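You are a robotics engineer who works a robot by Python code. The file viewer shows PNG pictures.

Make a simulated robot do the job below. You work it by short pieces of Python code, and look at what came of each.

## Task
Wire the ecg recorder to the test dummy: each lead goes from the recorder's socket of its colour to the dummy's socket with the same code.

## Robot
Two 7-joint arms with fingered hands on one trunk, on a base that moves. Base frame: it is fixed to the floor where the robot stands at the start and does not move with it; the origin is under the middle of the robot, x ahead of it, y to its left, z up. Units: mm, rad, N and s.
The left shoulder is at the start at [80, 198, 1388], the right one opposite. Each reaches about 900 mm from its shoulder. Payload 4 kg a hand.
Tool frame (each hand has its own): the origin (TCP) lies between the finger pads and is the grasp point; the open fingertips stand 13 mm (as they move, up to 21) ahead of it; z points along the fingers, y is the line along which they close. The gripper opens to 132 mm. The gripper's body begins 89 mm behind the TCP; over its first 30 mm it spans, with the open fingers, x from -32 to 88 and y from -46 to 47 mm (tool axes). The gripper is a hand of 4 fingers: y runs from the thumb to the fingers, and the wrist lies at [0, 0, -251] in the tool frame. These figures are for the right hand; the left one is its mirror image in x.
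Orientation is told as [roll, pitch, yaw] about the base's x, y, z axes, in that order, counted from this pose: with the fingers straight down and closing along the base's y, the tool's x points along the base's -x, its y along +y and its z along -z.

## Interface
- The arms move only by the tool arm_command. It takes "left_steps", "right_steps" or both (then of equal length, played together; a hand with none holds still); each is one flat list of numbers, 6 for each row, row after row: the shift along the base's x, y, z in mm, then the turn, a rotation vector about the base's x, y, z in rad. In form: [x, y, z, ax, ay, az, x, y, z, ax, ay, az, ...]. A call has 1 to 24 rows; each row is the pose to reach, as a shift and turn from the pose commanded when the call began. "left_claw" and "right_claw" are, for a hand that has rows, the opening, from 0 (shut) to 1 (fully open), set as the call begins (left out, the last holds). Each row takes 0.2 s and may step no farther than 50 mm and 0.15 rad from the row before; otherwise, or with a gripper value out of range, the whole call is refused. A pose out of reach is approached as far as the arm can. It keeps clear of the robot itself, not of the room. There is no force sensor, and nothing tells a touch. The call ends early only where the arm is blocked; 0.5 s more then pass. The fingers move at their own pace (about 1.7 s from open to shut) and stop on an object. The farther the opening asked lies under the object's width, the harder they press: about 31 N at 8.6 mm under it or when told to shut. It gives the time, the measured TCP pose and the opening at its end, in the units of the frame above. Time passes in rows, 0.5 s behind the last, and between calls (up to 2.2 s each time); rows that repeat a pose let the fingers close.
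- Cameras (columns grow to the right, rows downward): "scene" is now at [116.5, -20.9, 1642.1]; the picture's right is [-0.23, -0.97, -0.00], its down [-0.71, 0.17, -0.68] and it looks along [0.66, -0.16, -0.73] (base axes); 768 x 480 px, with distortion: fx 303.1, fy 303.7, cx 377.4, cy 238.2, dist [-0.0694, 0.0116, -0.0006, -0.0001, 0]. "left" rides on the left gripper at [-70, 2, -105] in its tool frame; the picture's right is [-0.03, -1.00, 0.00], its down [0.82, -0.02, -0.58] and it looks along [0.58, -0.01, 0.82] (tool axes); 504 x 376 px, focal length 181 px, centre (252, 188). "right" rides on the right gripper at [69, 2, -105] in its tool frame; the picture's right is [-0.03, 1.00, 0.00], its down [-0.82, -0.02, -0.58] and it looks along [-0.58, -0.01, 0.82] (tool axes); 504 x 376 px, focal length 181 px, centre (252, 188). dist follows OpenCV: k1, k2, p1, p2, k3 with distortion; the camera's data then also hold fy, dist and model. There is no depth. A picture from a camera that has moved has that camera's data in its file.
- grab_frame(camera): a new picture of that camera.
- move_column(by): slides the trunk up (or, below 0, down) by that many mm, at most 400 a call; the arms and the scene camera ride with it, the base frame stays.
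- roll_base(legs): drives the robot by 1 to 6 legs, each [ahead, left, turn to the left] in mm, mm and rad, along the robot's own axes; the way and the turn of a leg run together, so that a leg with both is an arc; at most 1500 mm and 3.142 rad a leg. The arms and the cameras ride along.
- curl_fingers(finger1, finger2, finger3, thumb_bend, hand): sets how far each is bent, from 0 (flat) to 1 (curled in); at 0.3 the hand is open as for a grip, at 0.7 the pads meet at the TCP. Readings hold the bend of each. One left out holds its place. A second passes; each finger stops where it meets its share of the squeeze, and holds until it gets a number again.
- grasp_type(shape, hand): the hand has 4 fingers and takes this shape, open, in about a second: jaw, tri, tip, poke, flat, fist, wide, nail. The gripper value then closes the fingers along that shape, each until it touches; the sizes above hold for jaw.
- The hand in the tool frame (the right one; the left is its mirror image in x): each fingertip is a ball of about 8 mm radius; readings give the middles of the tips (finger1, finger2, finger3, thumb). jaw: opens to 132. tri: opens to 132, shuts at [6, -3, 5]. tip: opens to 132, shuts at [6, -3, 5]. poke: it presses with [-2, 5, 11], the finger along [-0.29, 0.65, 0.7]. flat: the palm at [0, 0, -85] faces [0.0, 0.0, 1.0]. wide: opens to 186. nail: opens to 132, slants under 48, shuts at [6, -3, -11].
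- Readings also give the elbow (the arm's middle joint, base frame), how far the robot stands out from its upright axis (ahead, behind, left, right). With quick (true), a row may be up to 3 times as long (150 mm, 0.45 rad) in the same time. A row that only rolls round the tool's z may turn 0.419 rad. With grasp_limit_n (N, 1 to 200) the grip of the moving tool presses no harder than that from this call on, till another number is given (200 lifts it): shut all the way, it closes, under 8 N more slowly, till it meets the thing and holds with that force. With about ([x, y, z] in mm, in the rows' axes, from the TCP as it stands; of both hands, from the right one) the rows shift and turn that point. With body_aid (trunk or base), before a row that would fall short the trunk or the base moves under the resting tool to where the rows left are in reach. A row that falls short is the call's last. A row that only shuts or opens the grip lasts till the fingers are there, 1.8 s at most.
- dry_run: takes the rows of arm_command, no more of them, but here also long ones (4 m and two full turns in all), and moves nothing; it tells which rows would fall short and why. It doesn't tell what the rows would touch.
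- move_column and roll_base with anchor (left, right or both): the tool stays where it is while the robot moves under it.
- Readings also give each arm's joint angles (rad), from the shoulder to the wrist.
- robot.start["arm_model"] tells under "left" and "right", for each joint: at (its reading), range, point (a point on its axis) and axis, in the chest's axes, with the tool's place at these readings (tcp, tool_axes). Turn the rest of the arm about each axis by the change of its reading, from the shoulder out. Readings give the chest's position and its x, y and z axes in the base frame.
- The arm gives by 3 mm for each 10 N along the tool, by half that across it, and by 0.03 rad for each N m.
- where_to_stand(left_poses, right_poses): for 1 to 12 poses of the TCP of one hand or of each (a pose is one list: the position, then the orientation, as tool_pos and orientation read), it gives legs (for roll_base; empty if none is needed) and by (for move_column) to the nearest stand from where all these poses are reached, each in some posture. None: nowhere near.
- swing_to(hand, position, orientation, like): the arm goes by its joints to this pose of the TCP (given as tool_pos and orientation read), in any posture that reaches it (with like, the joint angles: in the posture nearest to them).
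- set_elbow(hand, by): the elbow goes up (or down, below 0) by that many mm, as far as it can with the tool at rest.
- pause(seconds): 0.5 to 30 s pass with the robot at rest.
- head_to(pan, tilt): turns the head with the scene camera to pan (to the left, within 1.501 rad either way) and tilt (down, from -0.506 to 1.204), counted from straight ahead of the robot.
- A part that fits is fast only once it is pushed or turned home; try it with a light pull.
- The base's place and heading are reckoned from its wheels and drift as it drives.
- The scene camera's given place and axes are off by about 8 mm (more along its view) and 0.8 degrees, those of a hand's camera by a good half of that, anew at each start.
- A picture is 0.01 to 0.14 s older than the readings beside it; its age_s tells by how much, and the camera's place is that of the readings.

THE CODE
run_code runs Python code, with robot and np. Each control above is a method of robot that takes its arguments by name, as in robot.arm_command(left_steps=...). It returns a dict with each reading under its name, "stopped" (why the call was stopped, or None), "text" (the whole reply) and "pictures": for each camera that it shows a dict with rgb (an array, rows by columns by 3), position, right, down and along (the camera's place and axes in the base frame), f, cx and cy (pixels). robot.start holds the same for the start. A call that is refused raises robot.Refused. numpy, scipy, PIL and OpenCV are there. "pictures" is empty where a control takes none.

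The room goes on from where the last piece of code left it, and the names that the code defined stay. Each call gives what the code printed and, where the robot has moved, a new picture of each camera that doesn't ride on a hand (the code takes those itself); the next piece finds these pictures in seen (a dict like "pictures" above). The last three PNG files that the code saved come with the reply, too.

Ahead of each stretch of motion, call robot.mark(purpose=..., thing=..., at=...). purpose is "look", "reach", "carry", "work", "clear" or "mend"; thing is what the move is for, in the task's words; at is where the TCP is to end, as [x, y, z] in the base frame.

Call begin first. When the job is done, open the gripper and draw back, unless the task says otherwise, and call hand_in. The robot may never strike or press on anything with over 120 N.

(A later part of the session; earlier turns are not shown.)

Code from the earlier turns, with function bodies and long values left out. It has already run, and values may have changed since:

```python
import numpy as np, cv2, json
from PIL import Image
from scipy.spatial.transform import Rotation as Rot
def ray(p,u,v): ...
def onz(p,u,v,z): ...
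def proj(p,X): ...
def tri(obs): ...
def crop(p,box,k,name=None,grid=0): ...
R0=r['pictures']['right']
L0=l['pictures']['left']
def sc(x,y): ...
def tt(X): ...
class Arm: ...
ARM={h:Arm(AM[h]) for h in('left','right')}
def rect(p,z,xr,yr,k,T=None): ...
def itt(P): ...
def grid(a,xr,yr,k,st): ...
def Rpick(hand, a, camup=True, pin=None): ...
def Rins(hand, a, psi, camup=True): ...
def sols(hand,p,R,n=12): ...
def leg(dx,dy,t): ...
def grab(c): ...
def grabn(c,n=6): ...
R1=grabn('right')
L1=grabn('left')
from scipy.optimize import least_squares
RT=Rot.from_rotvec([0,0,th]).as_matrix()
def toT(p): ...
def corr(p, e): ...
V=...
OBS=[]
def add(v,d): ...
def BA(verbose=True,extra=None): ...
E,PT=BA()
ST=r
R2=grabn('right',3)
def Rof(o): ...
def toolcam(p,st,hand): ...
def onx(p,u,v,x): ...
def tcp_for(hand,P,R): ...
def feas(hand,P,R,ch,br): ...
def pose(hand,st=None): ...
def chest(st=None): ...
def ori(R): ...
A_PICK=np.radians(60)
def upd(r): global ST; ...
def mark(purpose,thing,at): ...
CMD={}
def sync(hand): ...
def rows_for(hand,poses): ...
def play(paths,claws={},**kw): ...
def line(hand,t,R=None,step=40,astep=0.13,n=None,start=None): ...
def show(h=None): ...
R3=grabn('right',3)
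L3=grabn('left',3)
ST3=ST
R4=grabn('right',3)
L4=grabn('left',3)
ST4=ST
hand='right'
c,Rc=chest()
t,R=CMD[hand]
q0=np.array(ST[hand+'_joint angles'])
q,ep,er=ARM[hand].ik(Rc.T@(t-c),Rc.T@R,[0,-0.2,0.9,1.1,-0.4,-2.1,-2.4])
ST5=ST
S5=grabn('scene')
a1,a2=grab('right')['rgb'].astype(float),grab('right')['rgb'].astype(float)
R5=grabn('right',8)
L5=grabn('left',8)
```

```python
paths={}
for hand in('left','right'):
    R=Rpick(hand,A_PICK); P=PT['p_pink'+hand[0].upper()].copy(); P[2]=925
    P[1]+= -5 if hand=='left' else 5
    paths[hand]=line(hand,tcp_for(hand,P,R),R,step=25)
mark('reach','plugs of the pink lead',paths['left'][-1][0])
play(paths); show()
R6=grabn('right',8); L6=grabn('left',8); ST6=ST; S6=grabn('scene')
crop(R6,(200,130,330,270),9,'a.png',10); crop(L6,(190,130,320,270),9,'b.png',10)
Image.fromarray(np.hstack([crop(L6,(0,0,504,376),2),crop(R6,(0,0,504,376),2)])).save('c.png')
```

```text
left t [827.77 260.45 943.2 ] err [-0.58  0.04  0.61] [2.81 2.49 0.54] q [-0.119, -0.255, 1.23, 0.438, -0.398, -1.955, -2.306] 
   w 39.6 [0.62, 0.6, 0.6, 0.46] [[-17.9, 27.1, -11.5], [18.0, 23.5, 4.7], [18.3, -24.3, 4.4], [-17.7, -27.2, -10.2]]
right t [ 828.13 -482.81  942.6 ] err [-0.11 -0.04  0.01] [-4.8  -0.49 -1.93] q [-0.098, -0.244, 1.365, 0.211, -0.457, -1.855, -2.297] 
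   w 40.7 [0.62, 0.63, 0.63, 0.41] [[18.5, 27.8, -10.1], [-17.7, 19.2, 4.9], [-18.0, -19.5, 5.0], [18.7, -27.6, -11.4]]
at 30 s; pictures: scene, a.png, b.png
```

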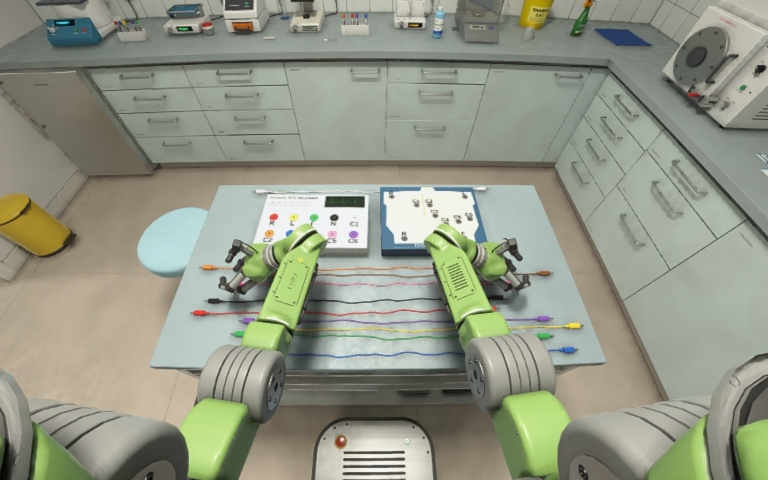

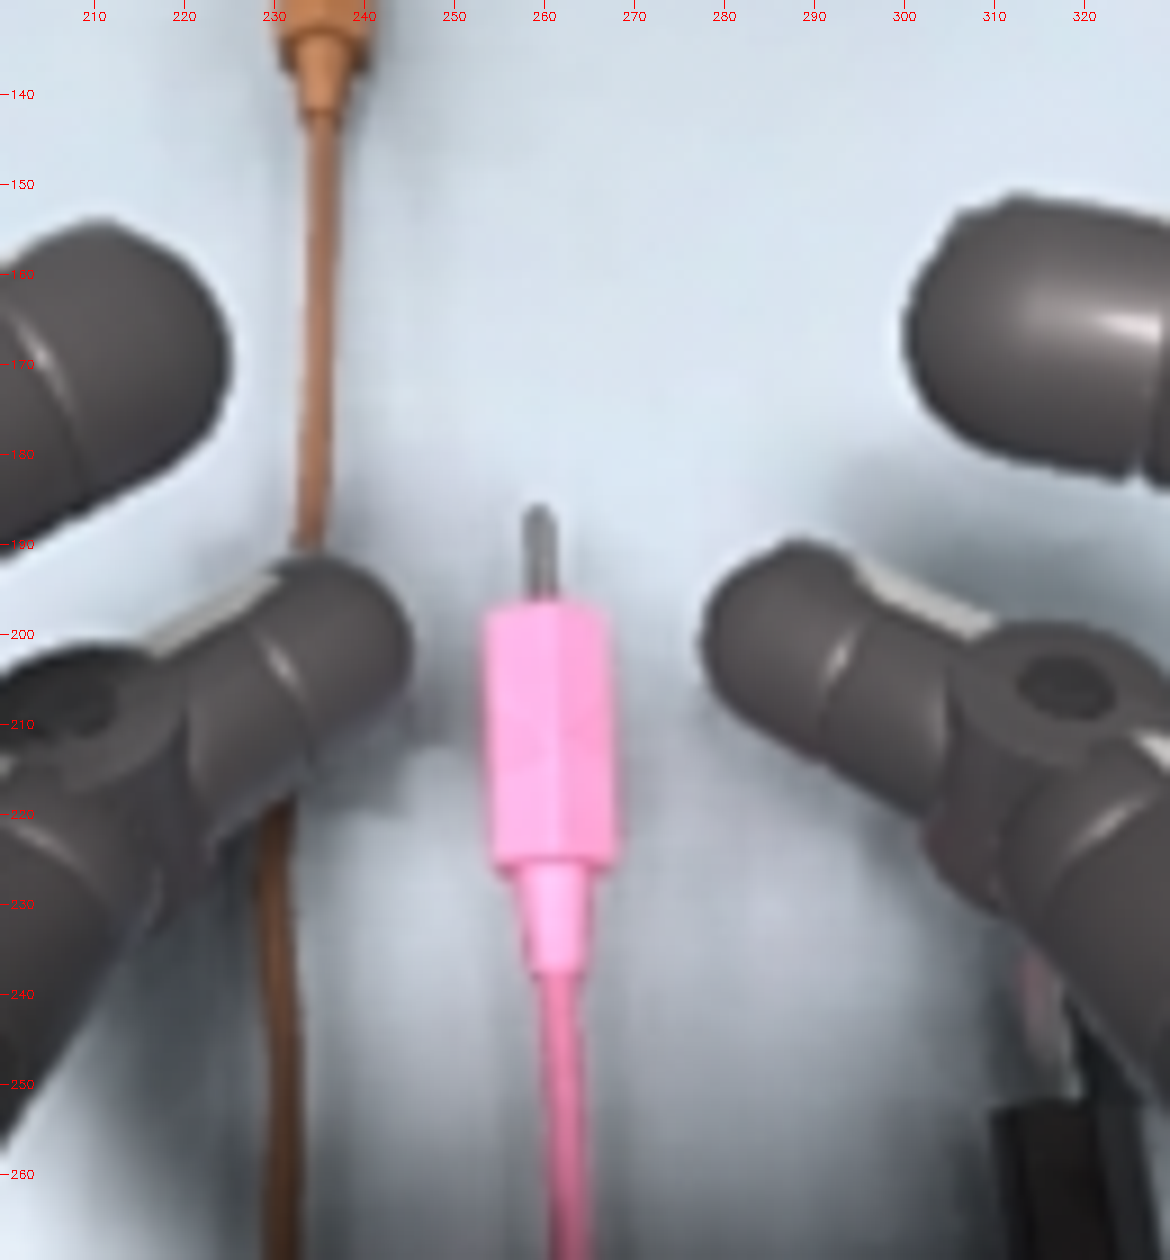

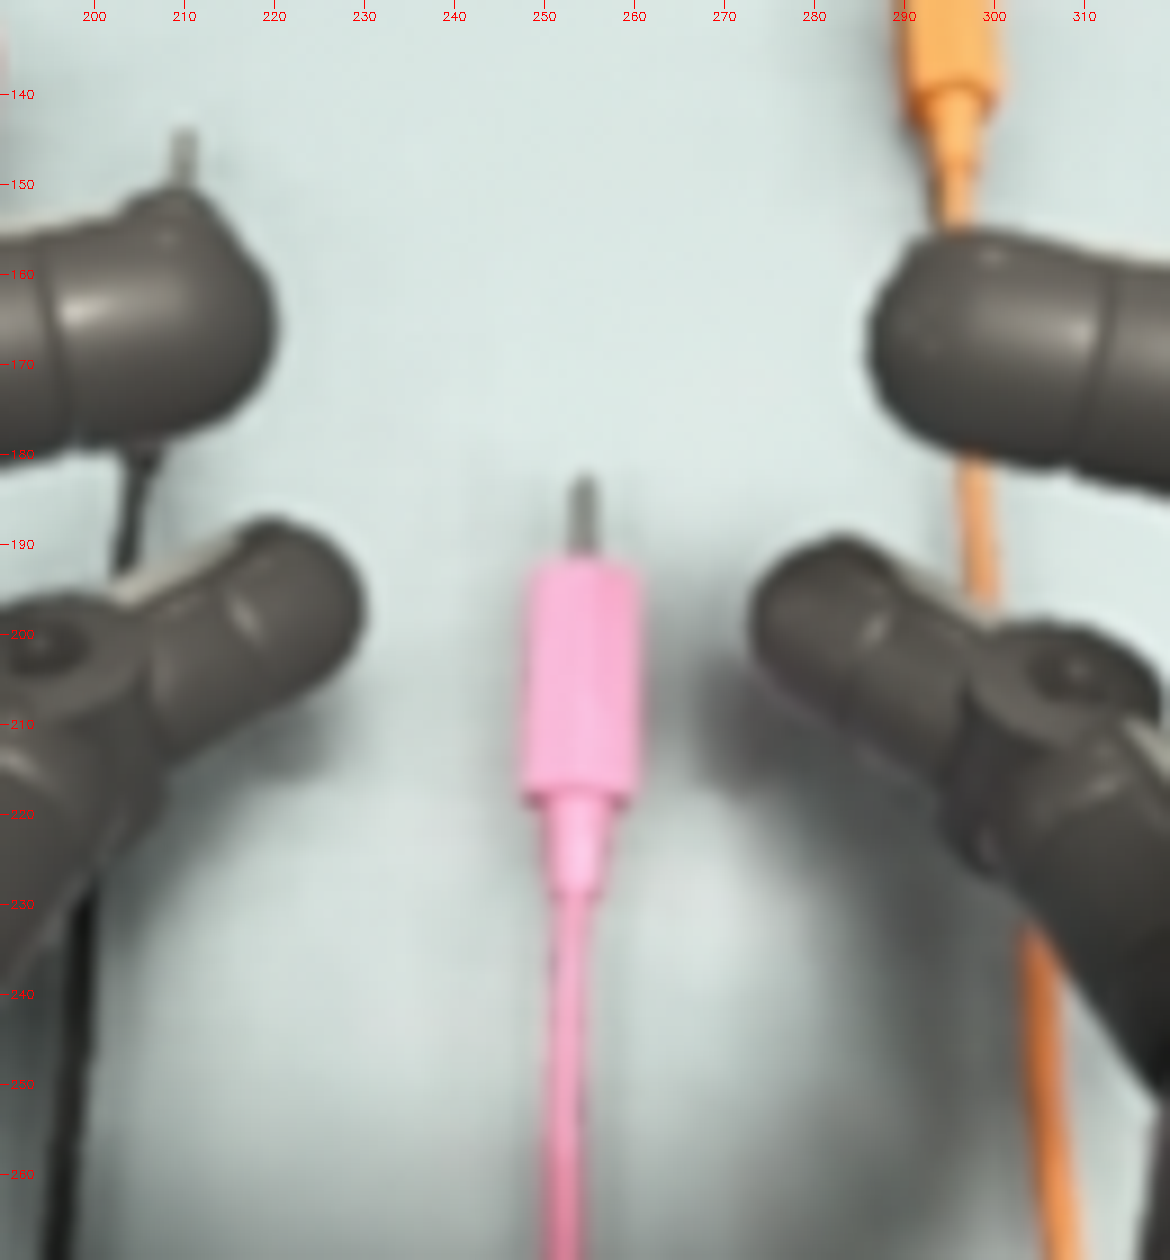

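```python
from scipy.ndimage import map_coordinates, spline_filter
from scipy.spatial import ConvexHull
def prep(p):
    if '_sp' not in p: p['_sp']=[spline_filter(p['rgb'][...,i].astype(float),3) for i in range(3)]
    return p['_sp']
def samp(p,uv):
    sp=prep(p); return np.stack([map_coordinates(s,[uv[...,1],uv[...,0]],order=3,prefilter=False,mode='nearest') for s in sp],-1)
def edges(p,uv,n,w=2.0,thr=8,sign=0):
    ts=np.arange(-w-0.5,w+0.51,0.25); c=samp(p,uv[:,None,:]+ts[None,:,None]*n[:,None,:])
    d=c[:,4:]-c[:,:-4]; tm=ts[2:-2]
    Y=d@np.array([.3,.55,.15]); g=np.sqrt(Y**2+0.35*((d-Y[...,None])**2).sum(-1))
    if sign: g=np.maximum(Y*sign,0)
    gw=g*np.exp(-0.5*(tm/(w*1.2))**2); i=gw.argmax(1); ok=(i>0)&(i<len(tm)-1); i=np.clip(i,1,len(tm)-2); k=np.arange(len(i))
    for _ in range(3):
        i=np.clip(i+(g[k,i+1]>g[k,i])-((g[k,i-1]>g[k,i])&~(g[k,i+1]>g[k,i])).astype(int),1,len(tm)-2)
    a,b,c_=g[k,i-1],g[k,i],g[k,i+1]; ok&=(b>=a)&(b>=c_)&(b>thr)
    off=tm[i]+0.25*np.clip(0.5*(a-c_)/np.minimum(a-2*b+c_,-1e-6),-1,1)
    H,W=p['rgb'].shape[:2]; q=uv+off[:,None]*n; ok&=(q[:,0]>2)&(q[:,0]<W-3)&(q[:,1]>2)&(q[:,1]<H-3)
    return q,ok
def rays(p,uv):
    uv=np.atleast_2d(uv).astype(float)
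    if 'dist' in p:
        K=np.array([[p['f'],0,p['cx']],[0,p['fy'],p['cy']],[0,0,1.]]); xy=cv2.undistortPointsIter(uv[:,None,:].copy(),K,np.array(p['dist'],float),None,None,(3,20,1e-8))[:,0]
    else: xy=(uv-[p['cx'],p['cy']])/p['f']
    d=xy[:,:1]*p['right']+xy[:,1:]*p['down']+p['along']; return d/np.linalg.norm(d,axis=1)[:,None]
def ball_edges(p,c,angs,r=8,w=3):
    d=c-p['position']; D=np.linalg.norm(d); d/=D; e1=p['right']-d*(d@p['right']); e1/=np.linalg.norm(e1); e2=np.cross(d,e1)
    P=c+r*(np.cos(angs)[:,None]*e1+np.sin(angs)[:,None]*e2); uv=proj(p,P); n=uv-proj(p,c); n/=np.linalg.norm(n,axis=1)[:,None]
    q,ok=edges(p,uv,n,w,thr=12,sign=1); return q[ok]
def ball_res(p,c,q,r):
    d=rays(p,q); v=c-p['position']; return (np.linalg.norm(np.cross(d,v),axis=1)-r)*p['f']/np.linalg.norm(v)
NOM={'right':dict(position=np.array([69.5,1.6,-104.6]),right=np.array([-0.0255,0.9997,0.]),down=np.array([-0.8155,-0.0208,-0.5784]),along=np.array([-0.5782,-0.0147,0.8158]),f=181.,cx=252.,cy=188.),
     'left':dict(position=np.array([-69.5,1.6,-104.6]),right=np.array([-0.0255,-0.9997,0.]),down=np.array([0.8162,-0.0208,-0.5774]),along=np.array([0.5772,-0.0147,0.8165]),f=181.,cx=252.,cy=188.)}
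ST1={'left_fingertips':robot.start['left_fingertips'],'right_fingertips':robot.start['right_fingertips']}
FB={'right':[(R1,ST1),(R0,ST1),(R3,ST3),(R6,ST6)],'left':[(L1,ST1),(L0,ST1),(L3,ST3),(L6,ST6)]}
E0={'right':np.array([-5.5,-1,0,0,0,0.]),'left':np.array([0,2.,0,0,0,0.])}
FE={}
for h in FB:
    e=E0[h].copy()
    for it in range(4):
        obs=[]
        for p,st in FB[h]:
            cam=corr(dict(NOM[h],rgb=p['rgb'],_sp=prep(p)),e)
            for c in np.array(st[h+'_fingertips']):
                u=proj(cam,c)[0,0]; op=abs(c[1])>50
                a_=np.radians(np.arange(-110,30,8) if op else np.arange(-50,75,8))
                if u>252: a_=np.pi-a_
                q=ball_edges(cam,c,a_,w=4 if it<2 else 2)
                if len(q)>5: obs.append((c,q))
        def f(x):
            cam=corr(NOM[h],x[:6]); dc=x[7:].reshape(-1,3)
            return np.concatenate([ball_res(cam,c+dc[i],q,x[6])/0.5 for i,(c,q) in enumerate(obs)]+[x[:6]/[4,4,5,.007,.007,.007],dc.ravel()/0.4])
        s=least_squares(f,np.r_[e,8,np.zeros(3*len(obs))],loss='soft_l1',x_scale='jac'); e=s.x[:6]
    cov=np.linalg.inv(s.jac.T@s.jac); print(h,e*[1,1,1,1e3,1e3,1e3],s.x[6],np.sqrt(np.diag(cov))[:6]*[1,1,1,1e3,1e3,1e3],np.sqrt(np.mean(s.fun**2)),len(obs)); print(s.x[7:].reshape(-1,3).std(0))
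    E0[h]=e; FE[h]=obs
def draw(p,box,k,pts=(),lines=(),name=None,grid=10,gamma=1):
    a=crop(p,box,k,None,grid)
    if gamma!=1: a=(255*(a/255.)**gamma).astype(np.uint8)
    tr=lambda q:np.round((np.atleast_2d(q)-box[:2]+.5)*k-.5).astype(np.int32)
    for l,col in lines: cv2.polylines(a,[tr(l)],False,col,1,cv2.LINE_AA)
    for q,col in pts:
        for x,y in tr(q): cv2.circle(a,(int(x),int(y)),2,col,-1)
    if name: Image.fromarray(a).save(name)
    return a
draw(R6,(190,140,340,230),9,[(q,(255,0,0)) for c,q in FE['right'][-4:]]+[(proj(corr(NOM['right'],E0['right']),np.array(ST6['right_fingertips'])),(0,255,0))],name='a.png')
draw(R1,(110,125,410,225),5,[(q,(255,0,0)) for c,q in FE['right'][:4]]+[(proj(corr(NOM['right'],E0['right']),np.array(ST1['right_fingertips'])),(0,255,0))],name='b.png');
```

```text
right [-5.82 -1.58  9.24  3.16 -1.59  4.08] 7.769519499362708 [0.58 0.68 0.39 5.74 4.23 2.35] 0.5468501724644389 16
[0.31 0.31 0.24]
left [-0.21  2.93 -2.34 19.94 -0.86 -7.42] 7.537970162988767 [0.63 1.14 0.41 9.05 4.25 2.3 ] 0.5377038877077388 15
[0.23 0.32 0.24]
at 30 s; pictures: a.png, b.png
```

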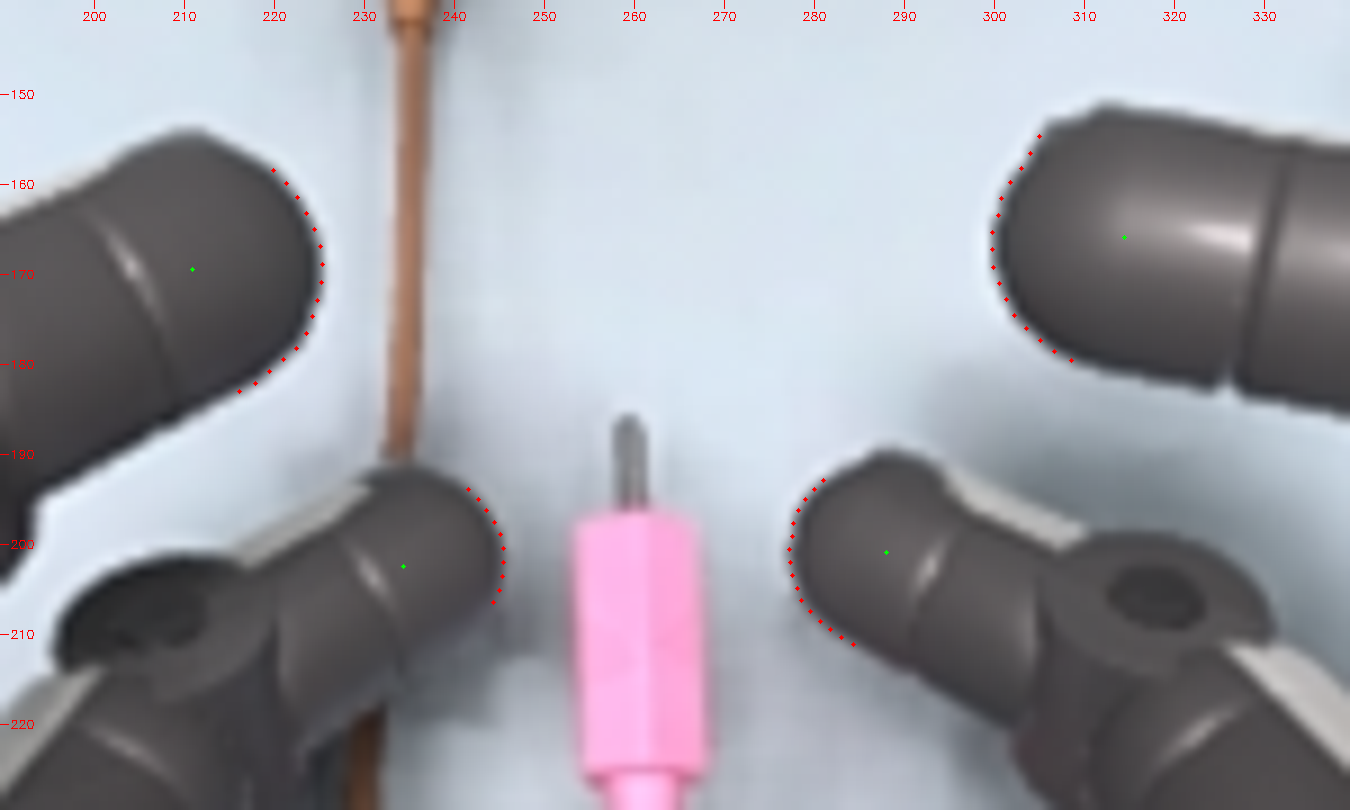

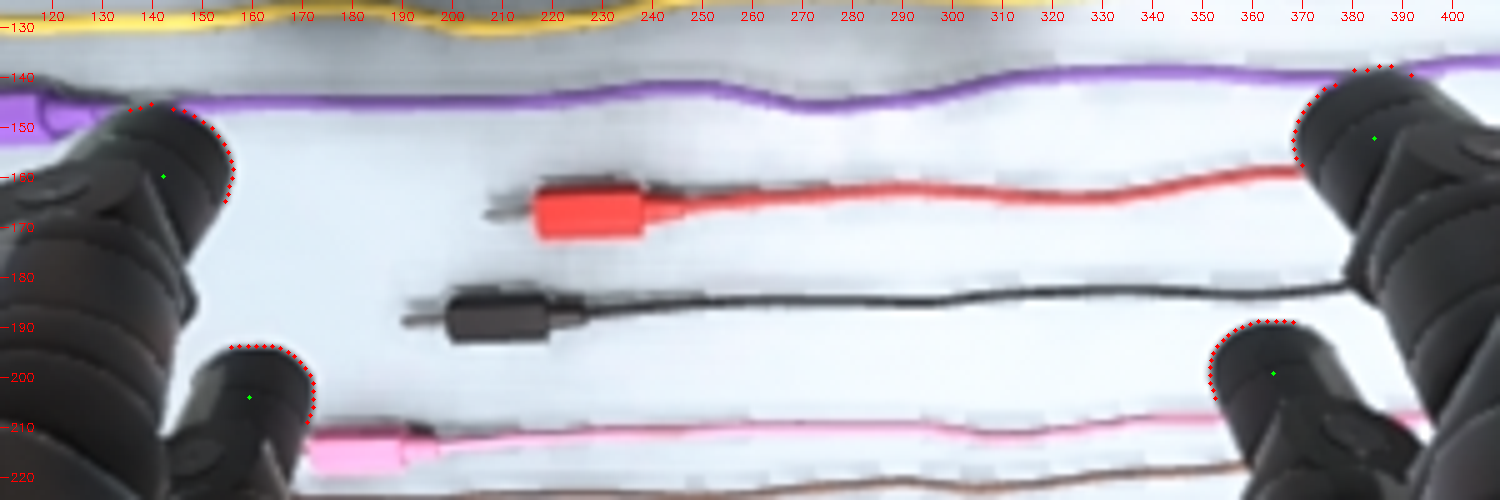

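```python
DIM=dict(W=12.3,L=26.,pin=13.,pr=1.7,Rr=12.5,Rd=8.5)
def plug_frame(yaw):
    e=np.array([np.cos(yaw),np.sin(yaw),0]); t=np.array([0,0,1.]); return np.stack([e,np.cross(t,e),t],1)
def hexpts(c,F,D):
    Rv=D['W']/np.sqrt(3); an=np.radians(90+60*np.arange(6)); ring=Rv*(np.cos(an)[:,None]*F[:,1]+np.sin(an)[:,None]*F[:,2])
    return np.vstack([c+F[:,0]*D['L']/2+ring,c-F[:,0]*D['L']/2+ring])
def plug_edges(p,c,F,D,w=2.0,occl=None,step=1.0,dopin=True):
    """edge points of body (with the hull edge they belong to) and of the pin"""
    uv=proj(p,hexpts(c,F,D)); hv=ConvexHull(uv).vertices; cen=uv.mean(0); P=[];N=[];I=[]
    e=F[:,0]; a0,a1=proj(p,[c+e*(D['L']/2),c+e*(D['L']/2+D['pin']-D['pr'])]); b0,b1=proj(p,[c-e*D['L']/2,c-e*(D['L']/2+12)])
    sc_=p['f']/((c-p['position'])@p['along'])
    def dseg(q,a,b):
        t=np.clip(((q-a)@(b-a))/((b-a)@(b-a)),0,1); return np.linalg.norm(q-(a+t[:,None]*(b-a)),axis=1)
    for i,j in zip(hv,np.roll(hv,-1)):
        d=uv[j]-uv[i]; l=np.linalg.norm(d)
        if l<2.5: continue
        n=np.array([d[1],-d[0]])/l; n*=np.sign(n@(uv[i]-cen)); ts=np.arange(1.1,l-1.0,step)/l
        q=uv[i]+ts[:,None]*d
        if len(q)==0: continue
        k=(dseg(q,a0,a1)>D['pr']*sc_+0.8)&(dseg(q,b0,b1)>4.2*sc_+0.6)
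        for x in q[k]: P.append(x);N.append(n);I.append((i,j))
    nb=len(P)
    if dopin:
        d=a1-a0; l=np.linalg.norm(d); d/=l; n=np.array([d[1],-d[0]]); hullp=uv[hv].astype(np.float32); r=D['pr']*p['f']/((c+e*(D['L']/2+D['pin'])-p['position'])@p['along'])
        for t in np.arange(0,l,step):
            for s_ in(1,-1):
                x=a0+d*t+s_*n*r
                if cv2.pointPolygonTest(hullp,(float(x[0]),float(x[1])),True)<-1.5: P.append(x);N.append(s_*n);I.append((-1,-1))
        for an in(-0.7,-0.25,0.25,0.7):
            nn=d*np.cos(an)+n*np.sin(an); P.append(a1+nn*r);N.append(nn);I.append((-1,-1))
    if not P: return np.zeros((0,2)),np.zeros((0,2),int)
    P=np.array(P);N=np.array(N);I=np.array(I); q=np.zeros_like(P); ok=np.zeros(len(P),bool)
    if nb: q[:nb],ok[:nb]=edges(p,P[:nb],N[:nb],w)
    if len(P)>nb: q[nb:],ok[nb:]=edges(p,P[nb:],N[nb:],min(w,1.5),sign=1)
    if occl is not None: ok&=~occl(P)
    return q[ok],I[ok]
def plug_res(p,c,F,D,q,I):
    uv=proj(p,hexpts(c,F,D)); cen=uv.mean(0); res=np.zeros(len(q)); b=I[:,0]>=0
    if b.any():
        A=uv[I[b,0]];d=uv[I[b,1]]-A; n=np.stack([d[:,1],-d[:,0]],1); n/=np.linalg.norm(n,axis=1)[:,None]; n*=np.sign(((A-cen)*n).sum(1))[:,None]
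        res[b]=((q[b]-A)*n).sum(1)
    if (~b).any():
        e=F[:,0]; tip=c+e*(D['L']/2+D['pin']-D['pr']); a0,a1=proj(p,[c,tip]); x=q[~b]
        t=np.clip(((x-a0)@(a1-a0))/((a1-a0)@(a1-a0)),0,1); res[~b]=np.linalg.norm(x-(a0+t[:,None]*(a1-a0)),axis=1)-D['pr']*p['f']/((tip-p['position'])@p['along'])
    return res
def plug_lines(p,c,F,D):
    uv=proj(p,hexpts(c,F,D)); hv=ConvexHull(uv).vertices; e=F[:,0]
    return [(uv[np.r_[hv,hv[0]]],(0,255,0)),(proj(p,[c+e*D['L']/2,c+e*(D['L']/2+D['pin'])]),(0,255,0))]
def ring_edges(p,c,r,w=2.0,n=24,occl=None,thr=8):
    an=np.arange(n)*2*np.pi/n; d=np.stack([np.cos(an),np.sin(an),0*an],1); uv=proj(p,c+r*d); tg=proj(p,c+r*d+0.1*np.cross([0,0,1.],d))-uv
    nn=np.stack([tg[:,1],-tg[:,0]],1); nn/=np.linalg.norm(nn,axis=1)[:,None]; nn*=np.sign(((uv-proj(p,c))*nn).sum(1))[:,None]
    q,ok=edges(p,uv,nn,w,thr=thr,sign=1)
    if occl is not None: ok&=~occl(uv)
    return q[ok]
def ring_res(p,c,r,q):
    d=rays(p,q); X=p['position']+d*((c[2]-p['position'][2])/d[:,2])[:,None]; v=X-c; v/=np.linalg.norm(v,axis=1)[:,None]
    uv=proj(p,c+r*v); tg=proj(p,c+r*v+0.1*np.cross([0,0,1.],v))-uv; nn=np.stack([tg[:,1],-tg[:,0]],1); nn/=np.linalg.norm(nn,axis=1)[:,None]
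    return ((q-uv)*nn).sum(1)*np.sign(((uv-proj(p,c))*nn).sum(1))
for nm,cn,p in[('R2','right',R2),('R3','right',R3),('R4','right',R4),('R5','right',R5),('R6','right',R6),('L3','left',L3),('L5','left',L5),('L6','left',L6),('S5','scene',S5),('S6','scene',S6)]: V[nm]=(cn,1,toT(p))
ims=[crop(V[n][2],(0,0,504,376),2,None,20) for n in('R6','L6')]
Image.fromarray(np.hstack(ims)).save('a.png')
crop(S6,(245,180,500,265),7,'b.png',10);
```

```text
at 30 s; pictures: b.png
```

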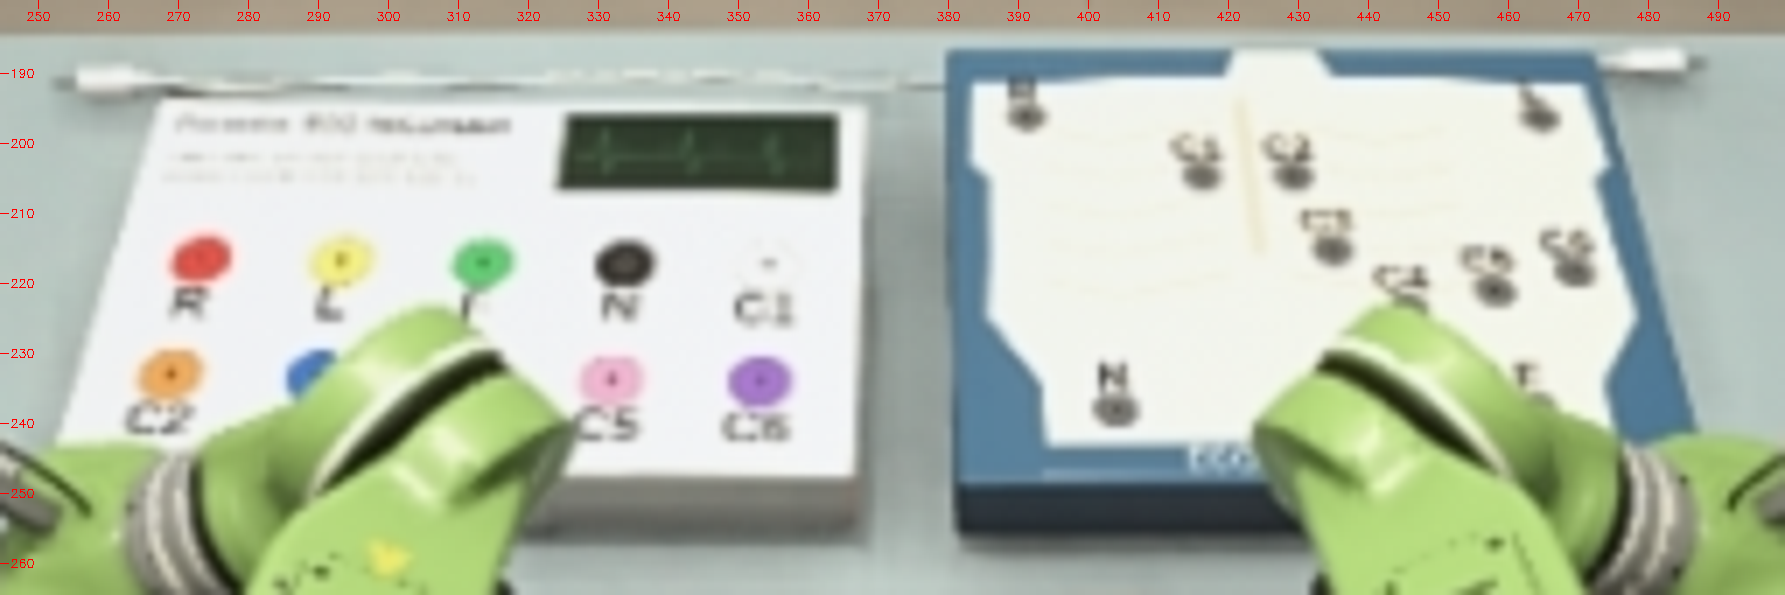

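```python
EC={'scene':E['scene'].copy(),'left':E0['left'].copy(),'right':E0['right'].copy()}
EC['left'][3]=0.005; EC['left'][1]=1.2
def fit_plug_flat(p,c,yaw,D=DIM,ws=(4,2.5,1.5,1.5),occl=None,free_yaw=True):
    x=np.array([c[0],c[1],yaw]); z=c[2]
    for w in ws:
        q,I=plug_edges(p,np.r_[x[:2],z],plug_frame(x[2]),D,w,occl,dopin=w<3)
        if len(q)<8: return None
        s=least_squares(lambda y:np.r_[plug_res(p,np.r_[y[:2],z],plug_frame(y[2]),D,q,I)/0.3,(y[2]-yaw)/(0.2 if free_yaw else 0.02)],x,loss='cauchy' if w<2 else 'soft_l1',x_scale=[1,1,0.1]); x=s.x
    return np.r_[x[:2],z],x[2],np.median(np.abs(s.fun))*0.3,q,I
def fit_ring(p,c,r,ws=(3,1.5,1.5),occl=None,n=24):
    x=np.array([c[0],c[1],r]); z=c[2]
    for w in ws:
        q=ring_edges(p,np.r_[x[:2],z],x[2],w,n,occl)
        if len(q)<8: return None
        s=least_squares(lambda y:np.r_[ring_res(p,np.r_[y[:2],z],y[2],q)/0.3,(y[2]-r)/0.3],x,loss='soft_l1'); x=s.x
    return np.r_[x[:2],z],x[2],np.median(np.abs(s.fun))*0.3,q
DS=['F','C6','C5','C4','C3','C2','C1','L']
VIS={'R1':(['greenR','yellowR','redR','blackR','orangeR','blueR'],DS),'R2':(['greenR','purpleR','redR','brownR'],DS+['pink','green']),'R3':(['redR','blackR','orangeR'],DS+['R']),'R4':([],['L','R']),
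'R5':(['brownR','pinkR','redR','orangeR','greenR'],[]),'R6':(['pinkR','brownR'],[]),'L1':(['yellowL','greenL','blueL'],[]),'L3':(['pinkL','blackL','redL','purpleL','yellowL','greenL'],[]),'L5':(['orangeL','pinkL','whiteL'],[]),'L6':(['pinkL','orangeL'],[]),
'S1':(['orangeL','brownL','pinkL','blackL','redL','purpleL','greenL','blueL','orangeR','yellowR','blueR'],DS+['R','N','red','yellow','green','orange','blue','brown']),
'S5':(['pinkL','blackL','redL','brownR','purpleR','yellowR'],['black','pink','purple','R','N']),'S6':(['orangeL','redL','brownR','purpleR','yellowR'],['red','yellow','green','black','orange','pink','purple','R','N','C1','C2','C3','C5','C6','L'])}
YAW={k:(np.pi/2 if k[-1]=='L' else -np.pi/2) for k in PT if k[0]=='p'}
def measure(VIS,ws=(4,2.5,1.5,1.5)):
    out=[];tiles=[]
    for v,(ps,ss) in VIS.items():
        cn,st,p=V[v]; prep(p); pc=corr(p,EC[cn]+DV.get(v,0))
        for k in ps:
            f=fit_plug_flat(pc,PT['p_'+k],YAW['p_'+k],ws=ws if cn!='scene' else ws[1:],free_yaw=cn!='scene')
            if f is None: continue
            uv=proj(pc,f[0])[0]; out.append((v,'p_'+k,uv)); b=(int(uv[0])-24,int(uv[1])-24,int(uv[0])+24,int(uv[1])+24)
            a=draw(p,b,3,[],plug_lines(pc,f[0],plug_frame(f[1]),DIM),grid=0); cv2.putText(a,v+k,(2,12),0,0.4,(255,0,0),1); tiles.append(a)
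        for k in ss:
            f=fit_ring(pc,PT['s_'+k],DIM['Rd'] if k[0].isupper() else DIM['Rr'],ws=(min(ws[0],2.5),1.5,1.5))
            if f is None: continue
            uv=proj(pc,f[0])[0]; out.append((v,'s_'+k,uv)); b=(int(uv[0])-12,int(uv[1])-12,int(uv[0])+12,int(uv[1])+12)
            a=draw(p,b,6,[(f[3],(255,0,0)),(uv,(0,255,0))],grid=0); cv2.putText(a,v+k+' %.1f'%f[1],(2,12),0,0.4,(255,0,0),1); tiles.append(a)
    return out,tiles
def sheet(tiles,name,n=13):
    tiles=tiles+[np.zeros_like(tiles[0])]*(-len(tiles)%n); Image.fromarray(np.vstack([np.hstack(tiles[i:i+n]) for i in range(0,len(tiles),n)])).save(name)
DV={}
M,tiles=measure(VIS); sheet(tiles,'a.png')
```

```text
at 30 s; pictures: a.png
```

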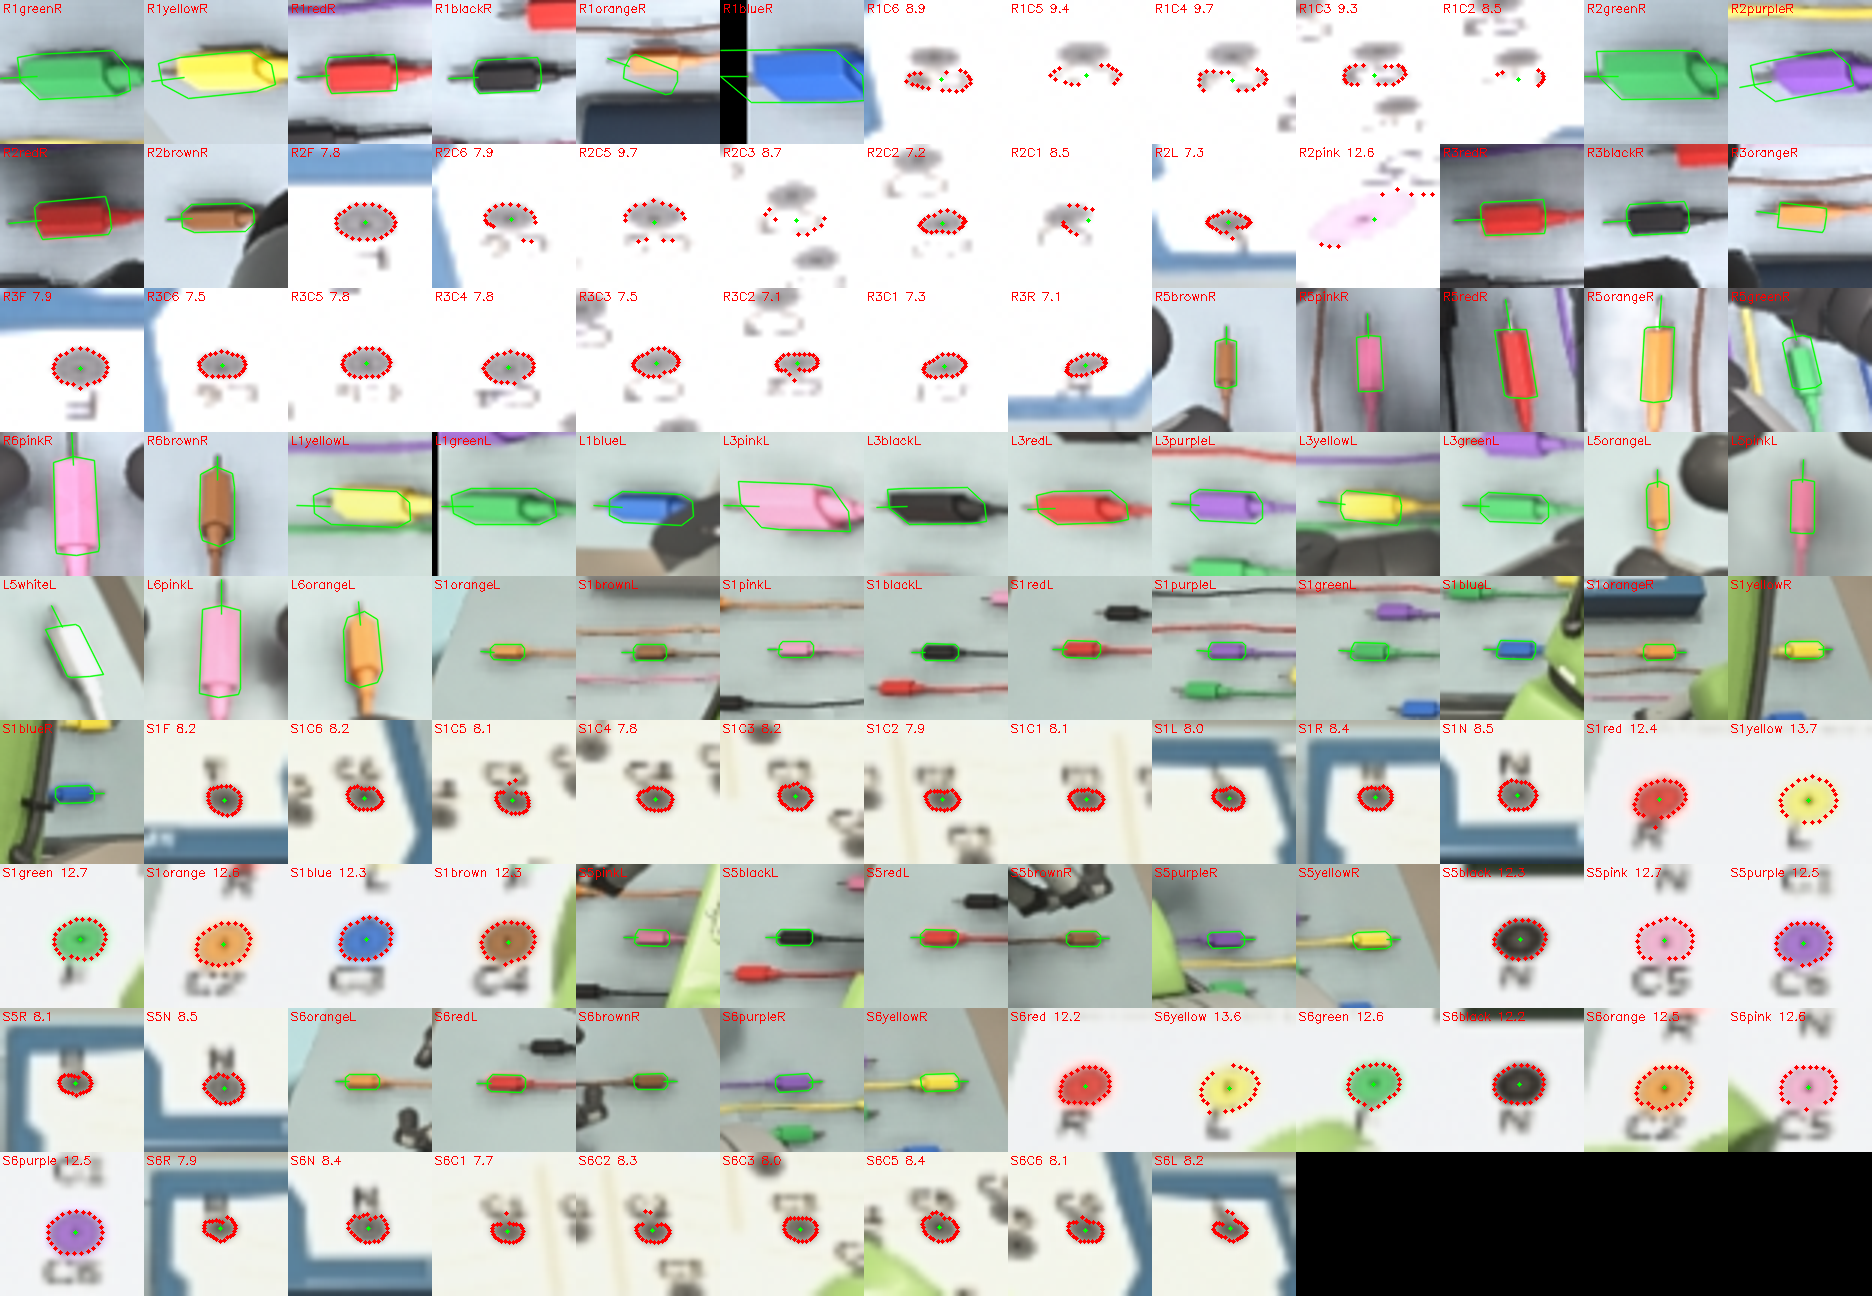

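```python
from scipy.sparse import lil_matrix
STAND={0:np.zeros(3),1:np.zeros(3)}
FOC={'scene':0.,'left':0.,'right':0.}
def BA2(obs,verbose=True,fsig=1e-4,extra=None):
    global EC,DV
    names=sorted({o[1] for o in obs}); ix={n:i for i,n in enumerate(names)}
    cams=['scene','left','right']; views=sorted({o[0] for o in obs}); byv={}
    for o in obs: byv.setdefault(o[0],[]).append((ix[o[1]],o[2],o[3] if len(o)>3 else 0.3))
    kind=np.array([0 if n[0]=='p' else (2 if n[2].isupper() else 1) for n in names]); nv=len(views); nn=len(names)
    def unpack(x):
        E={c:x[7*i:7*i+7] for i,c in enumerate(cams)}; b=x[21:24]; zs=x[24:27]; dv=x[27:27+6*nv].reshape(-1,6)
        X=np.c_[x[27+6*nv:].reshape(-1,2),zs[kind]]; return E,b,zs,dv,X
    def f(x,det=False):
        E,b,zs,dv,X=unpack(x); res=[]; D={}
        for j,v in enumerate(views):
            l=byv[v]; c,st,p=V[v]; P=X[[i[0] for i in l]]
            if st==0: P=P@Rot.from_rotvec([0,0,b[2]]).as_matrix().T+[b[0],b[1],0]
            r=(proj(corr(p,E[c]+np.r_[dv[j],0]),P)-np.array([u[1] for u in l])); D[v]=r; res.append((r/np.array([u[2] for u in l])[:,None]).ravel())
        if det: return D
        res=[np.sign(r)*np.sqrt(2*(np.sqrt(1+r*r)-1)) for r in res]
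        for h in('left','right'):
            cam=corr(NOM[h],E[h]); res.append(((proj(cam,FT[h][0])-FT[h][1])/0.7).ravel())
        res+= [E['scene']/[6,6,10,.008,.008,.008,fsig],E['left']/[4,4,6,.006,.006,.006,fsig],E['right']/[4,4,6,.006,.006,.006,fsig],b/[5,5,.008],(dv/[.7,.7,.7,.001,.001,.001]).ravel()]
        if extra: res.append(extra(zs))
        return np.concatenate(res)
    x0=np.r_[np.concatenate([np.r_[EC[c][:6],0] for c in cams]),STAND[0],ZS,np.zeros(6*nv),np.ravel([PT[n][:2] for n in names])]
    s=least_squares(f,x0,x_scale='jac',max_nfev=15)
    E,b,zs,dv,X=unpack(s.x); sd=np.sqrt(np.diag(np.linalg.inv(s.jac.T@s.jac)))
    if verbose:
        print('rms',np.sqrt(np.mean(s.fun**2)),'z',zs,sd[24:27],'base',b*[1,1,1000])
        for i,c in enumerate(cams): print(c,E[c]*[1,1,1,1e3,1e3,1e3,1e3],sd[7*i:7*i+7]*[1,1,1,1e3,1e3,1e3,1e3])
        D=f(s.x,True); print({v:round(float(np.sqrt(np.mean(D[v]**2))),2) for v in D})
    for c in cams: EC[c]=E[c].copy()
    for j,v in enumerate(views): DV[v]=np.r_[dv[j],0]
    for n,x in zip(names,X): PT[n]=x
    for n in PT: PT[n][2]=zs[0 if n[0]=='p' else (2 if n[2].isupper() else 1)]
    ZS[:]=zs; STAND[0]=b
    return s
ZS=np.array([891,928.5,928.5])
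FT={}
for h in FE:
    cam=corr(NOM[h],E0[h]); cs=[];us=[]
    for c,q in FE[h]:
        s=least_squares(lambda d:np.r_[ball_res(cam,c+d[0]*cam['right']+d[1]*cam['down'],q,7.7)/0.3,d/2],[0,0],loss='soft_l1')
        cs.append(c);us.append(proj(cam,c+s.x[0]*cam['right']+s.x[1]*cam['down'])[0])
    FT[h]=(np.array(cs),np.array(us))
MAN=[(v,n,uv,0.6) for v,n,uv in OBS if v in('S0','R0','R1','L1')]
good=[o for o in M if not(o[0] in('R1','R2','L1'))]
s=BA2(MAN+good)
def cam(v): cn,st,p=V[v]; prep(p); return corr(p,EC[cn]+DV.get(v,0))
def fit_dims(items):
    D=dict(DIM); xs=[np.r_[PT[k][:2],YAW[k]] for v,k in items]
    for w in(3,2,1.5,1.5):
        ed=[plug_edges(cam(v),np.r_[x[:2],ZS[0]],plug_frame(x[2]),D,w,dopin=w<3) for (v,k),x in zip(items,xs)]; cs=[cam(v) for v,k in items]
        def f(y):
            D2=dict(D,W=y[0],L=y[1],pin=y[2],pr=y[3]); return np.concatenate([plug_res(c,np.r_[x[:2],ZS[0]],plug_frame(x[2]),D2,*e) for c,e,x in zip(cs,ed,y[4:].reshape(-1,3))]+[(y[2:4]-[D['pin'],D['pr']])*0.05])/0.3
        s=least_squares(f,np.r_[D['W'],D['L'],D['pin'],D['pr'],np.ravel(xs)],loss='soft_l1',x_scale='jac'); D.update(W=s.x[0],L=s.x[1],pin=s.x[2],pr=s.x[3]); xs=s.x[4:].reshape(-1,3)
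    return D
for it in ([('R6','p_pinkR'),('R6','p_brownR')],[('L6','p_pinkL'),('L6','p_orangeL')],[('R5','p_pinkR'),('R5','p_redR'),('R5','p_orangeR')],[('R1','p_greenR'),('R1','p_redR'),('R1','p_blackR')],[('L3','p_pinkL'),('L3','p_blackL'),('L3','p_redL')]): print(it,fit_dims(it))
```

```text
rms 0.560614363707111 z [885.91 923.53 923.83] [0.74 1.43 1.01] base [ 0.56 -0.49  2.4 ]
scene [ 0.65 -2.48 13.04  1.12 13.44  0.59 -0.  ] [2.38 2.41 1.09 2.78 2.4  1.07 0.1 ]
left [-0.34  1.01 -2.17  5.15  0.25 -7.   -0.  ] [0.34 0.41 0.27 3.   2.06 1.63 0.1 ]
right [-6.04 -1.96  9.13 -0.52  0.25  2.95  0.  ] [0.25 0.24 0.22 1.8  1.61 1.29 0.1 ]
{'L1': 0.23, 'L3': 0.21, 'L5': 0.11, 'L6': 0.18, 'R0': 0.45, 'R1': 0.34, 'R3': 0.33, 'R5': 0.82, 'R6': 0.04, 'S0': 0.17, 'S1': 0.08, 'S5': 0.14, 'S6': 0.07}
[('R6', 'p_pinkR'), ('R6', 'p_brownR')] {'W': np.float64(12.235600006753595), 'L': np.float64(24.594687131780486), 'pin': np.float64(13.716860615962426), 'pr': np.float64(1.8163493090804432), 'Rr': 12.5, 'Rd': 8.5}
[('L6', 'p_pinkL'), ('L6', 'p_orangeL')] {'W': np.float64(11.747218077430714), 'L': np.float64(25.995213042190436), 'pin': np.float64(13.25615225186983), 'pr': np.float64(1.7584700506534772), 'Rr': 12.5, 'Rd': 8.5}
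[('R5', 'p_pinkR'), ('R5', 'p_redR'), ('R5', 'p_orangeR')] {'W': np.float64(11.526602054988404), 'L': np.float64(25.704372472891926), 'pin': np.float64(14.028867413722738), 'pr': np.float64(2.143788193571565), 'Rr': 12.5, 'Rd': 8.5}
[('R1', 'p_greenR'), ('R1', 'p_redR'), ('R1', 'p_blackR')] {'W': np.float64(13.704232384886598), 'L': np.float64(23.759297817901498), 'pin': np.float64(14.724439980154429), 'pr': np.float64(1.5918618347290958), 'Rr': 12.5, 'Rd': 8.5}
[('L3', 'p_pinkL'), ('L3', 'p_blackL'), ('L3', 'p_redL')] {'W': np.float64(11.06834125984514), 'L': np.float64(25.18908327607357), 'pin': np.float64(14.718592586343972), 'pr': np.float64(2.214438063287988), 'Rr': 12.5, 'Rd': 8.5}
at 30 s; pictures: none, as the robot has not moved
```

```python
DIM.update(W=11.8,L=25.,pin=14.,pr=1.85,Rd=8.0,Rr=12.4)
for it in range(2):
    M,tiles=measure(VIS,ws=(2.,1.5,1.5))
    s=BA2([o for o in MAN if o[0] in('S0','R0')]+M)
sheet(tiles[:52],'a.png')
for k in('p_pinkL','p_pinkR','s_pink','s_C5'): print(k,PT[k])
for v,k in(('L6','p_pinkL'),('R6','p_pinkR')):
    c=cam(v); f=fit_plug_flat(c,PT[k],YAW[k],ws=(2,1.5,1.5)); print(v,f[:3],np.degrees(f[1]),DV[v][:3])
    uv=proj(c,f[0])[0].astype(int); draw(V[v][2],(uv[0]-35,uv[1]-35,uv[0]+35,uv[1]+35),12,[(f[3],(255,0,0))],plug_lines(c,f[0],plug_frame(f[1]),DIM),name=v+'.png')
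```

```text
rms 0.48369355316242213 z [885.64 924.64 924.65] [0.61 0.94 0.71] base [ 0.44 -1.25  2.86]
scene [ 0.67 -0.7  11.66  3.12 13.26  0.35 -0.  ] [2.26 2.15 1.01 2.49 2.29 0.99 0.1 ]
left [-0.1   1.07 -2.28  5.49 -1.45 -6.52 -0.  ] [0.33 0.39 0.27 2.87 1.99 1.57 0.1 ]
right [-6.06 -2.07  9.07 -1.48  0.33  2.54 -0.  ] [0.21 0.21 0.21 1.49 1.24 0.95 0.1 ]
{'L1': 0.09, 'L3': 0.11, 'L5': 0.07, 'L6': 0.07, 'R0': 0.43, 'R1': 0.14, 'R2': 0.05, 'R3': 0.05, 'R4': 0.12, 'R5': 0.15, 'R6': 0.03, 'S0': 0.17, 'S1': 0.11, 'S5': 0.13, 'S6': 0.07}
rms 0.5125378618330615 z [885.82 924.68 924.66] [0.62 0.94 0.71] base [ 0.38 -1.53  3.09]
scene [ 0.44 -0.76 11.64  3.09 13.43  0.26 -0.  ] [2.29 2.15 1.01 2.49 2.31 0.99 0.1 ]
left [-0.04  1.01 -2.25  5.09 -1.78 -6.68 -0.  ] [0.33 0.39 0.27 2.89 2.   1.57 0.1 ]
right [-6.06 -2.07  9.06 -1.5   0.35  2.47 -0.  ] [0.21 0.21 0.21 1.49 1.24 0.95 0.1 ]
{'L1': 0.49, 'L3': 0.4, 'L5': 0.07, 'L6': 0.08, 'R0': 0.43, 'R1': 0.14, 'R2': 0.05, 'R3': 0.05, 'R4': 0.12, 'R5': 0.15, 'R6': 0.02, 'S0': 0.19, 'S1': 0.12, 'S5': 0.13, 'S6': 0.07}
p_pinkL [831.82 261.63 885.82]
p_pinkR [ 828.45 -482.32  885.82]
s_pink [964.67   9.12 924.68]
s_C5 [1008.12 -357.23  924.66]
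L6 (array([831.83, 261.55, 885.82]), np.float64(1.581919587556215), np.float64(0.137619031628165)) 90.63731589604703 [ 0.06 -0.9  -0.16]
R6 (array([ 828.45, -482.29,  885.82]), np.float64(-1.5639450354985192), np.float64(0.19627592784496461)) -89.60744992450286 [-0.2   0.04  0.05]
at 30 s; pictures: a.png, L6.png, R6.png
```

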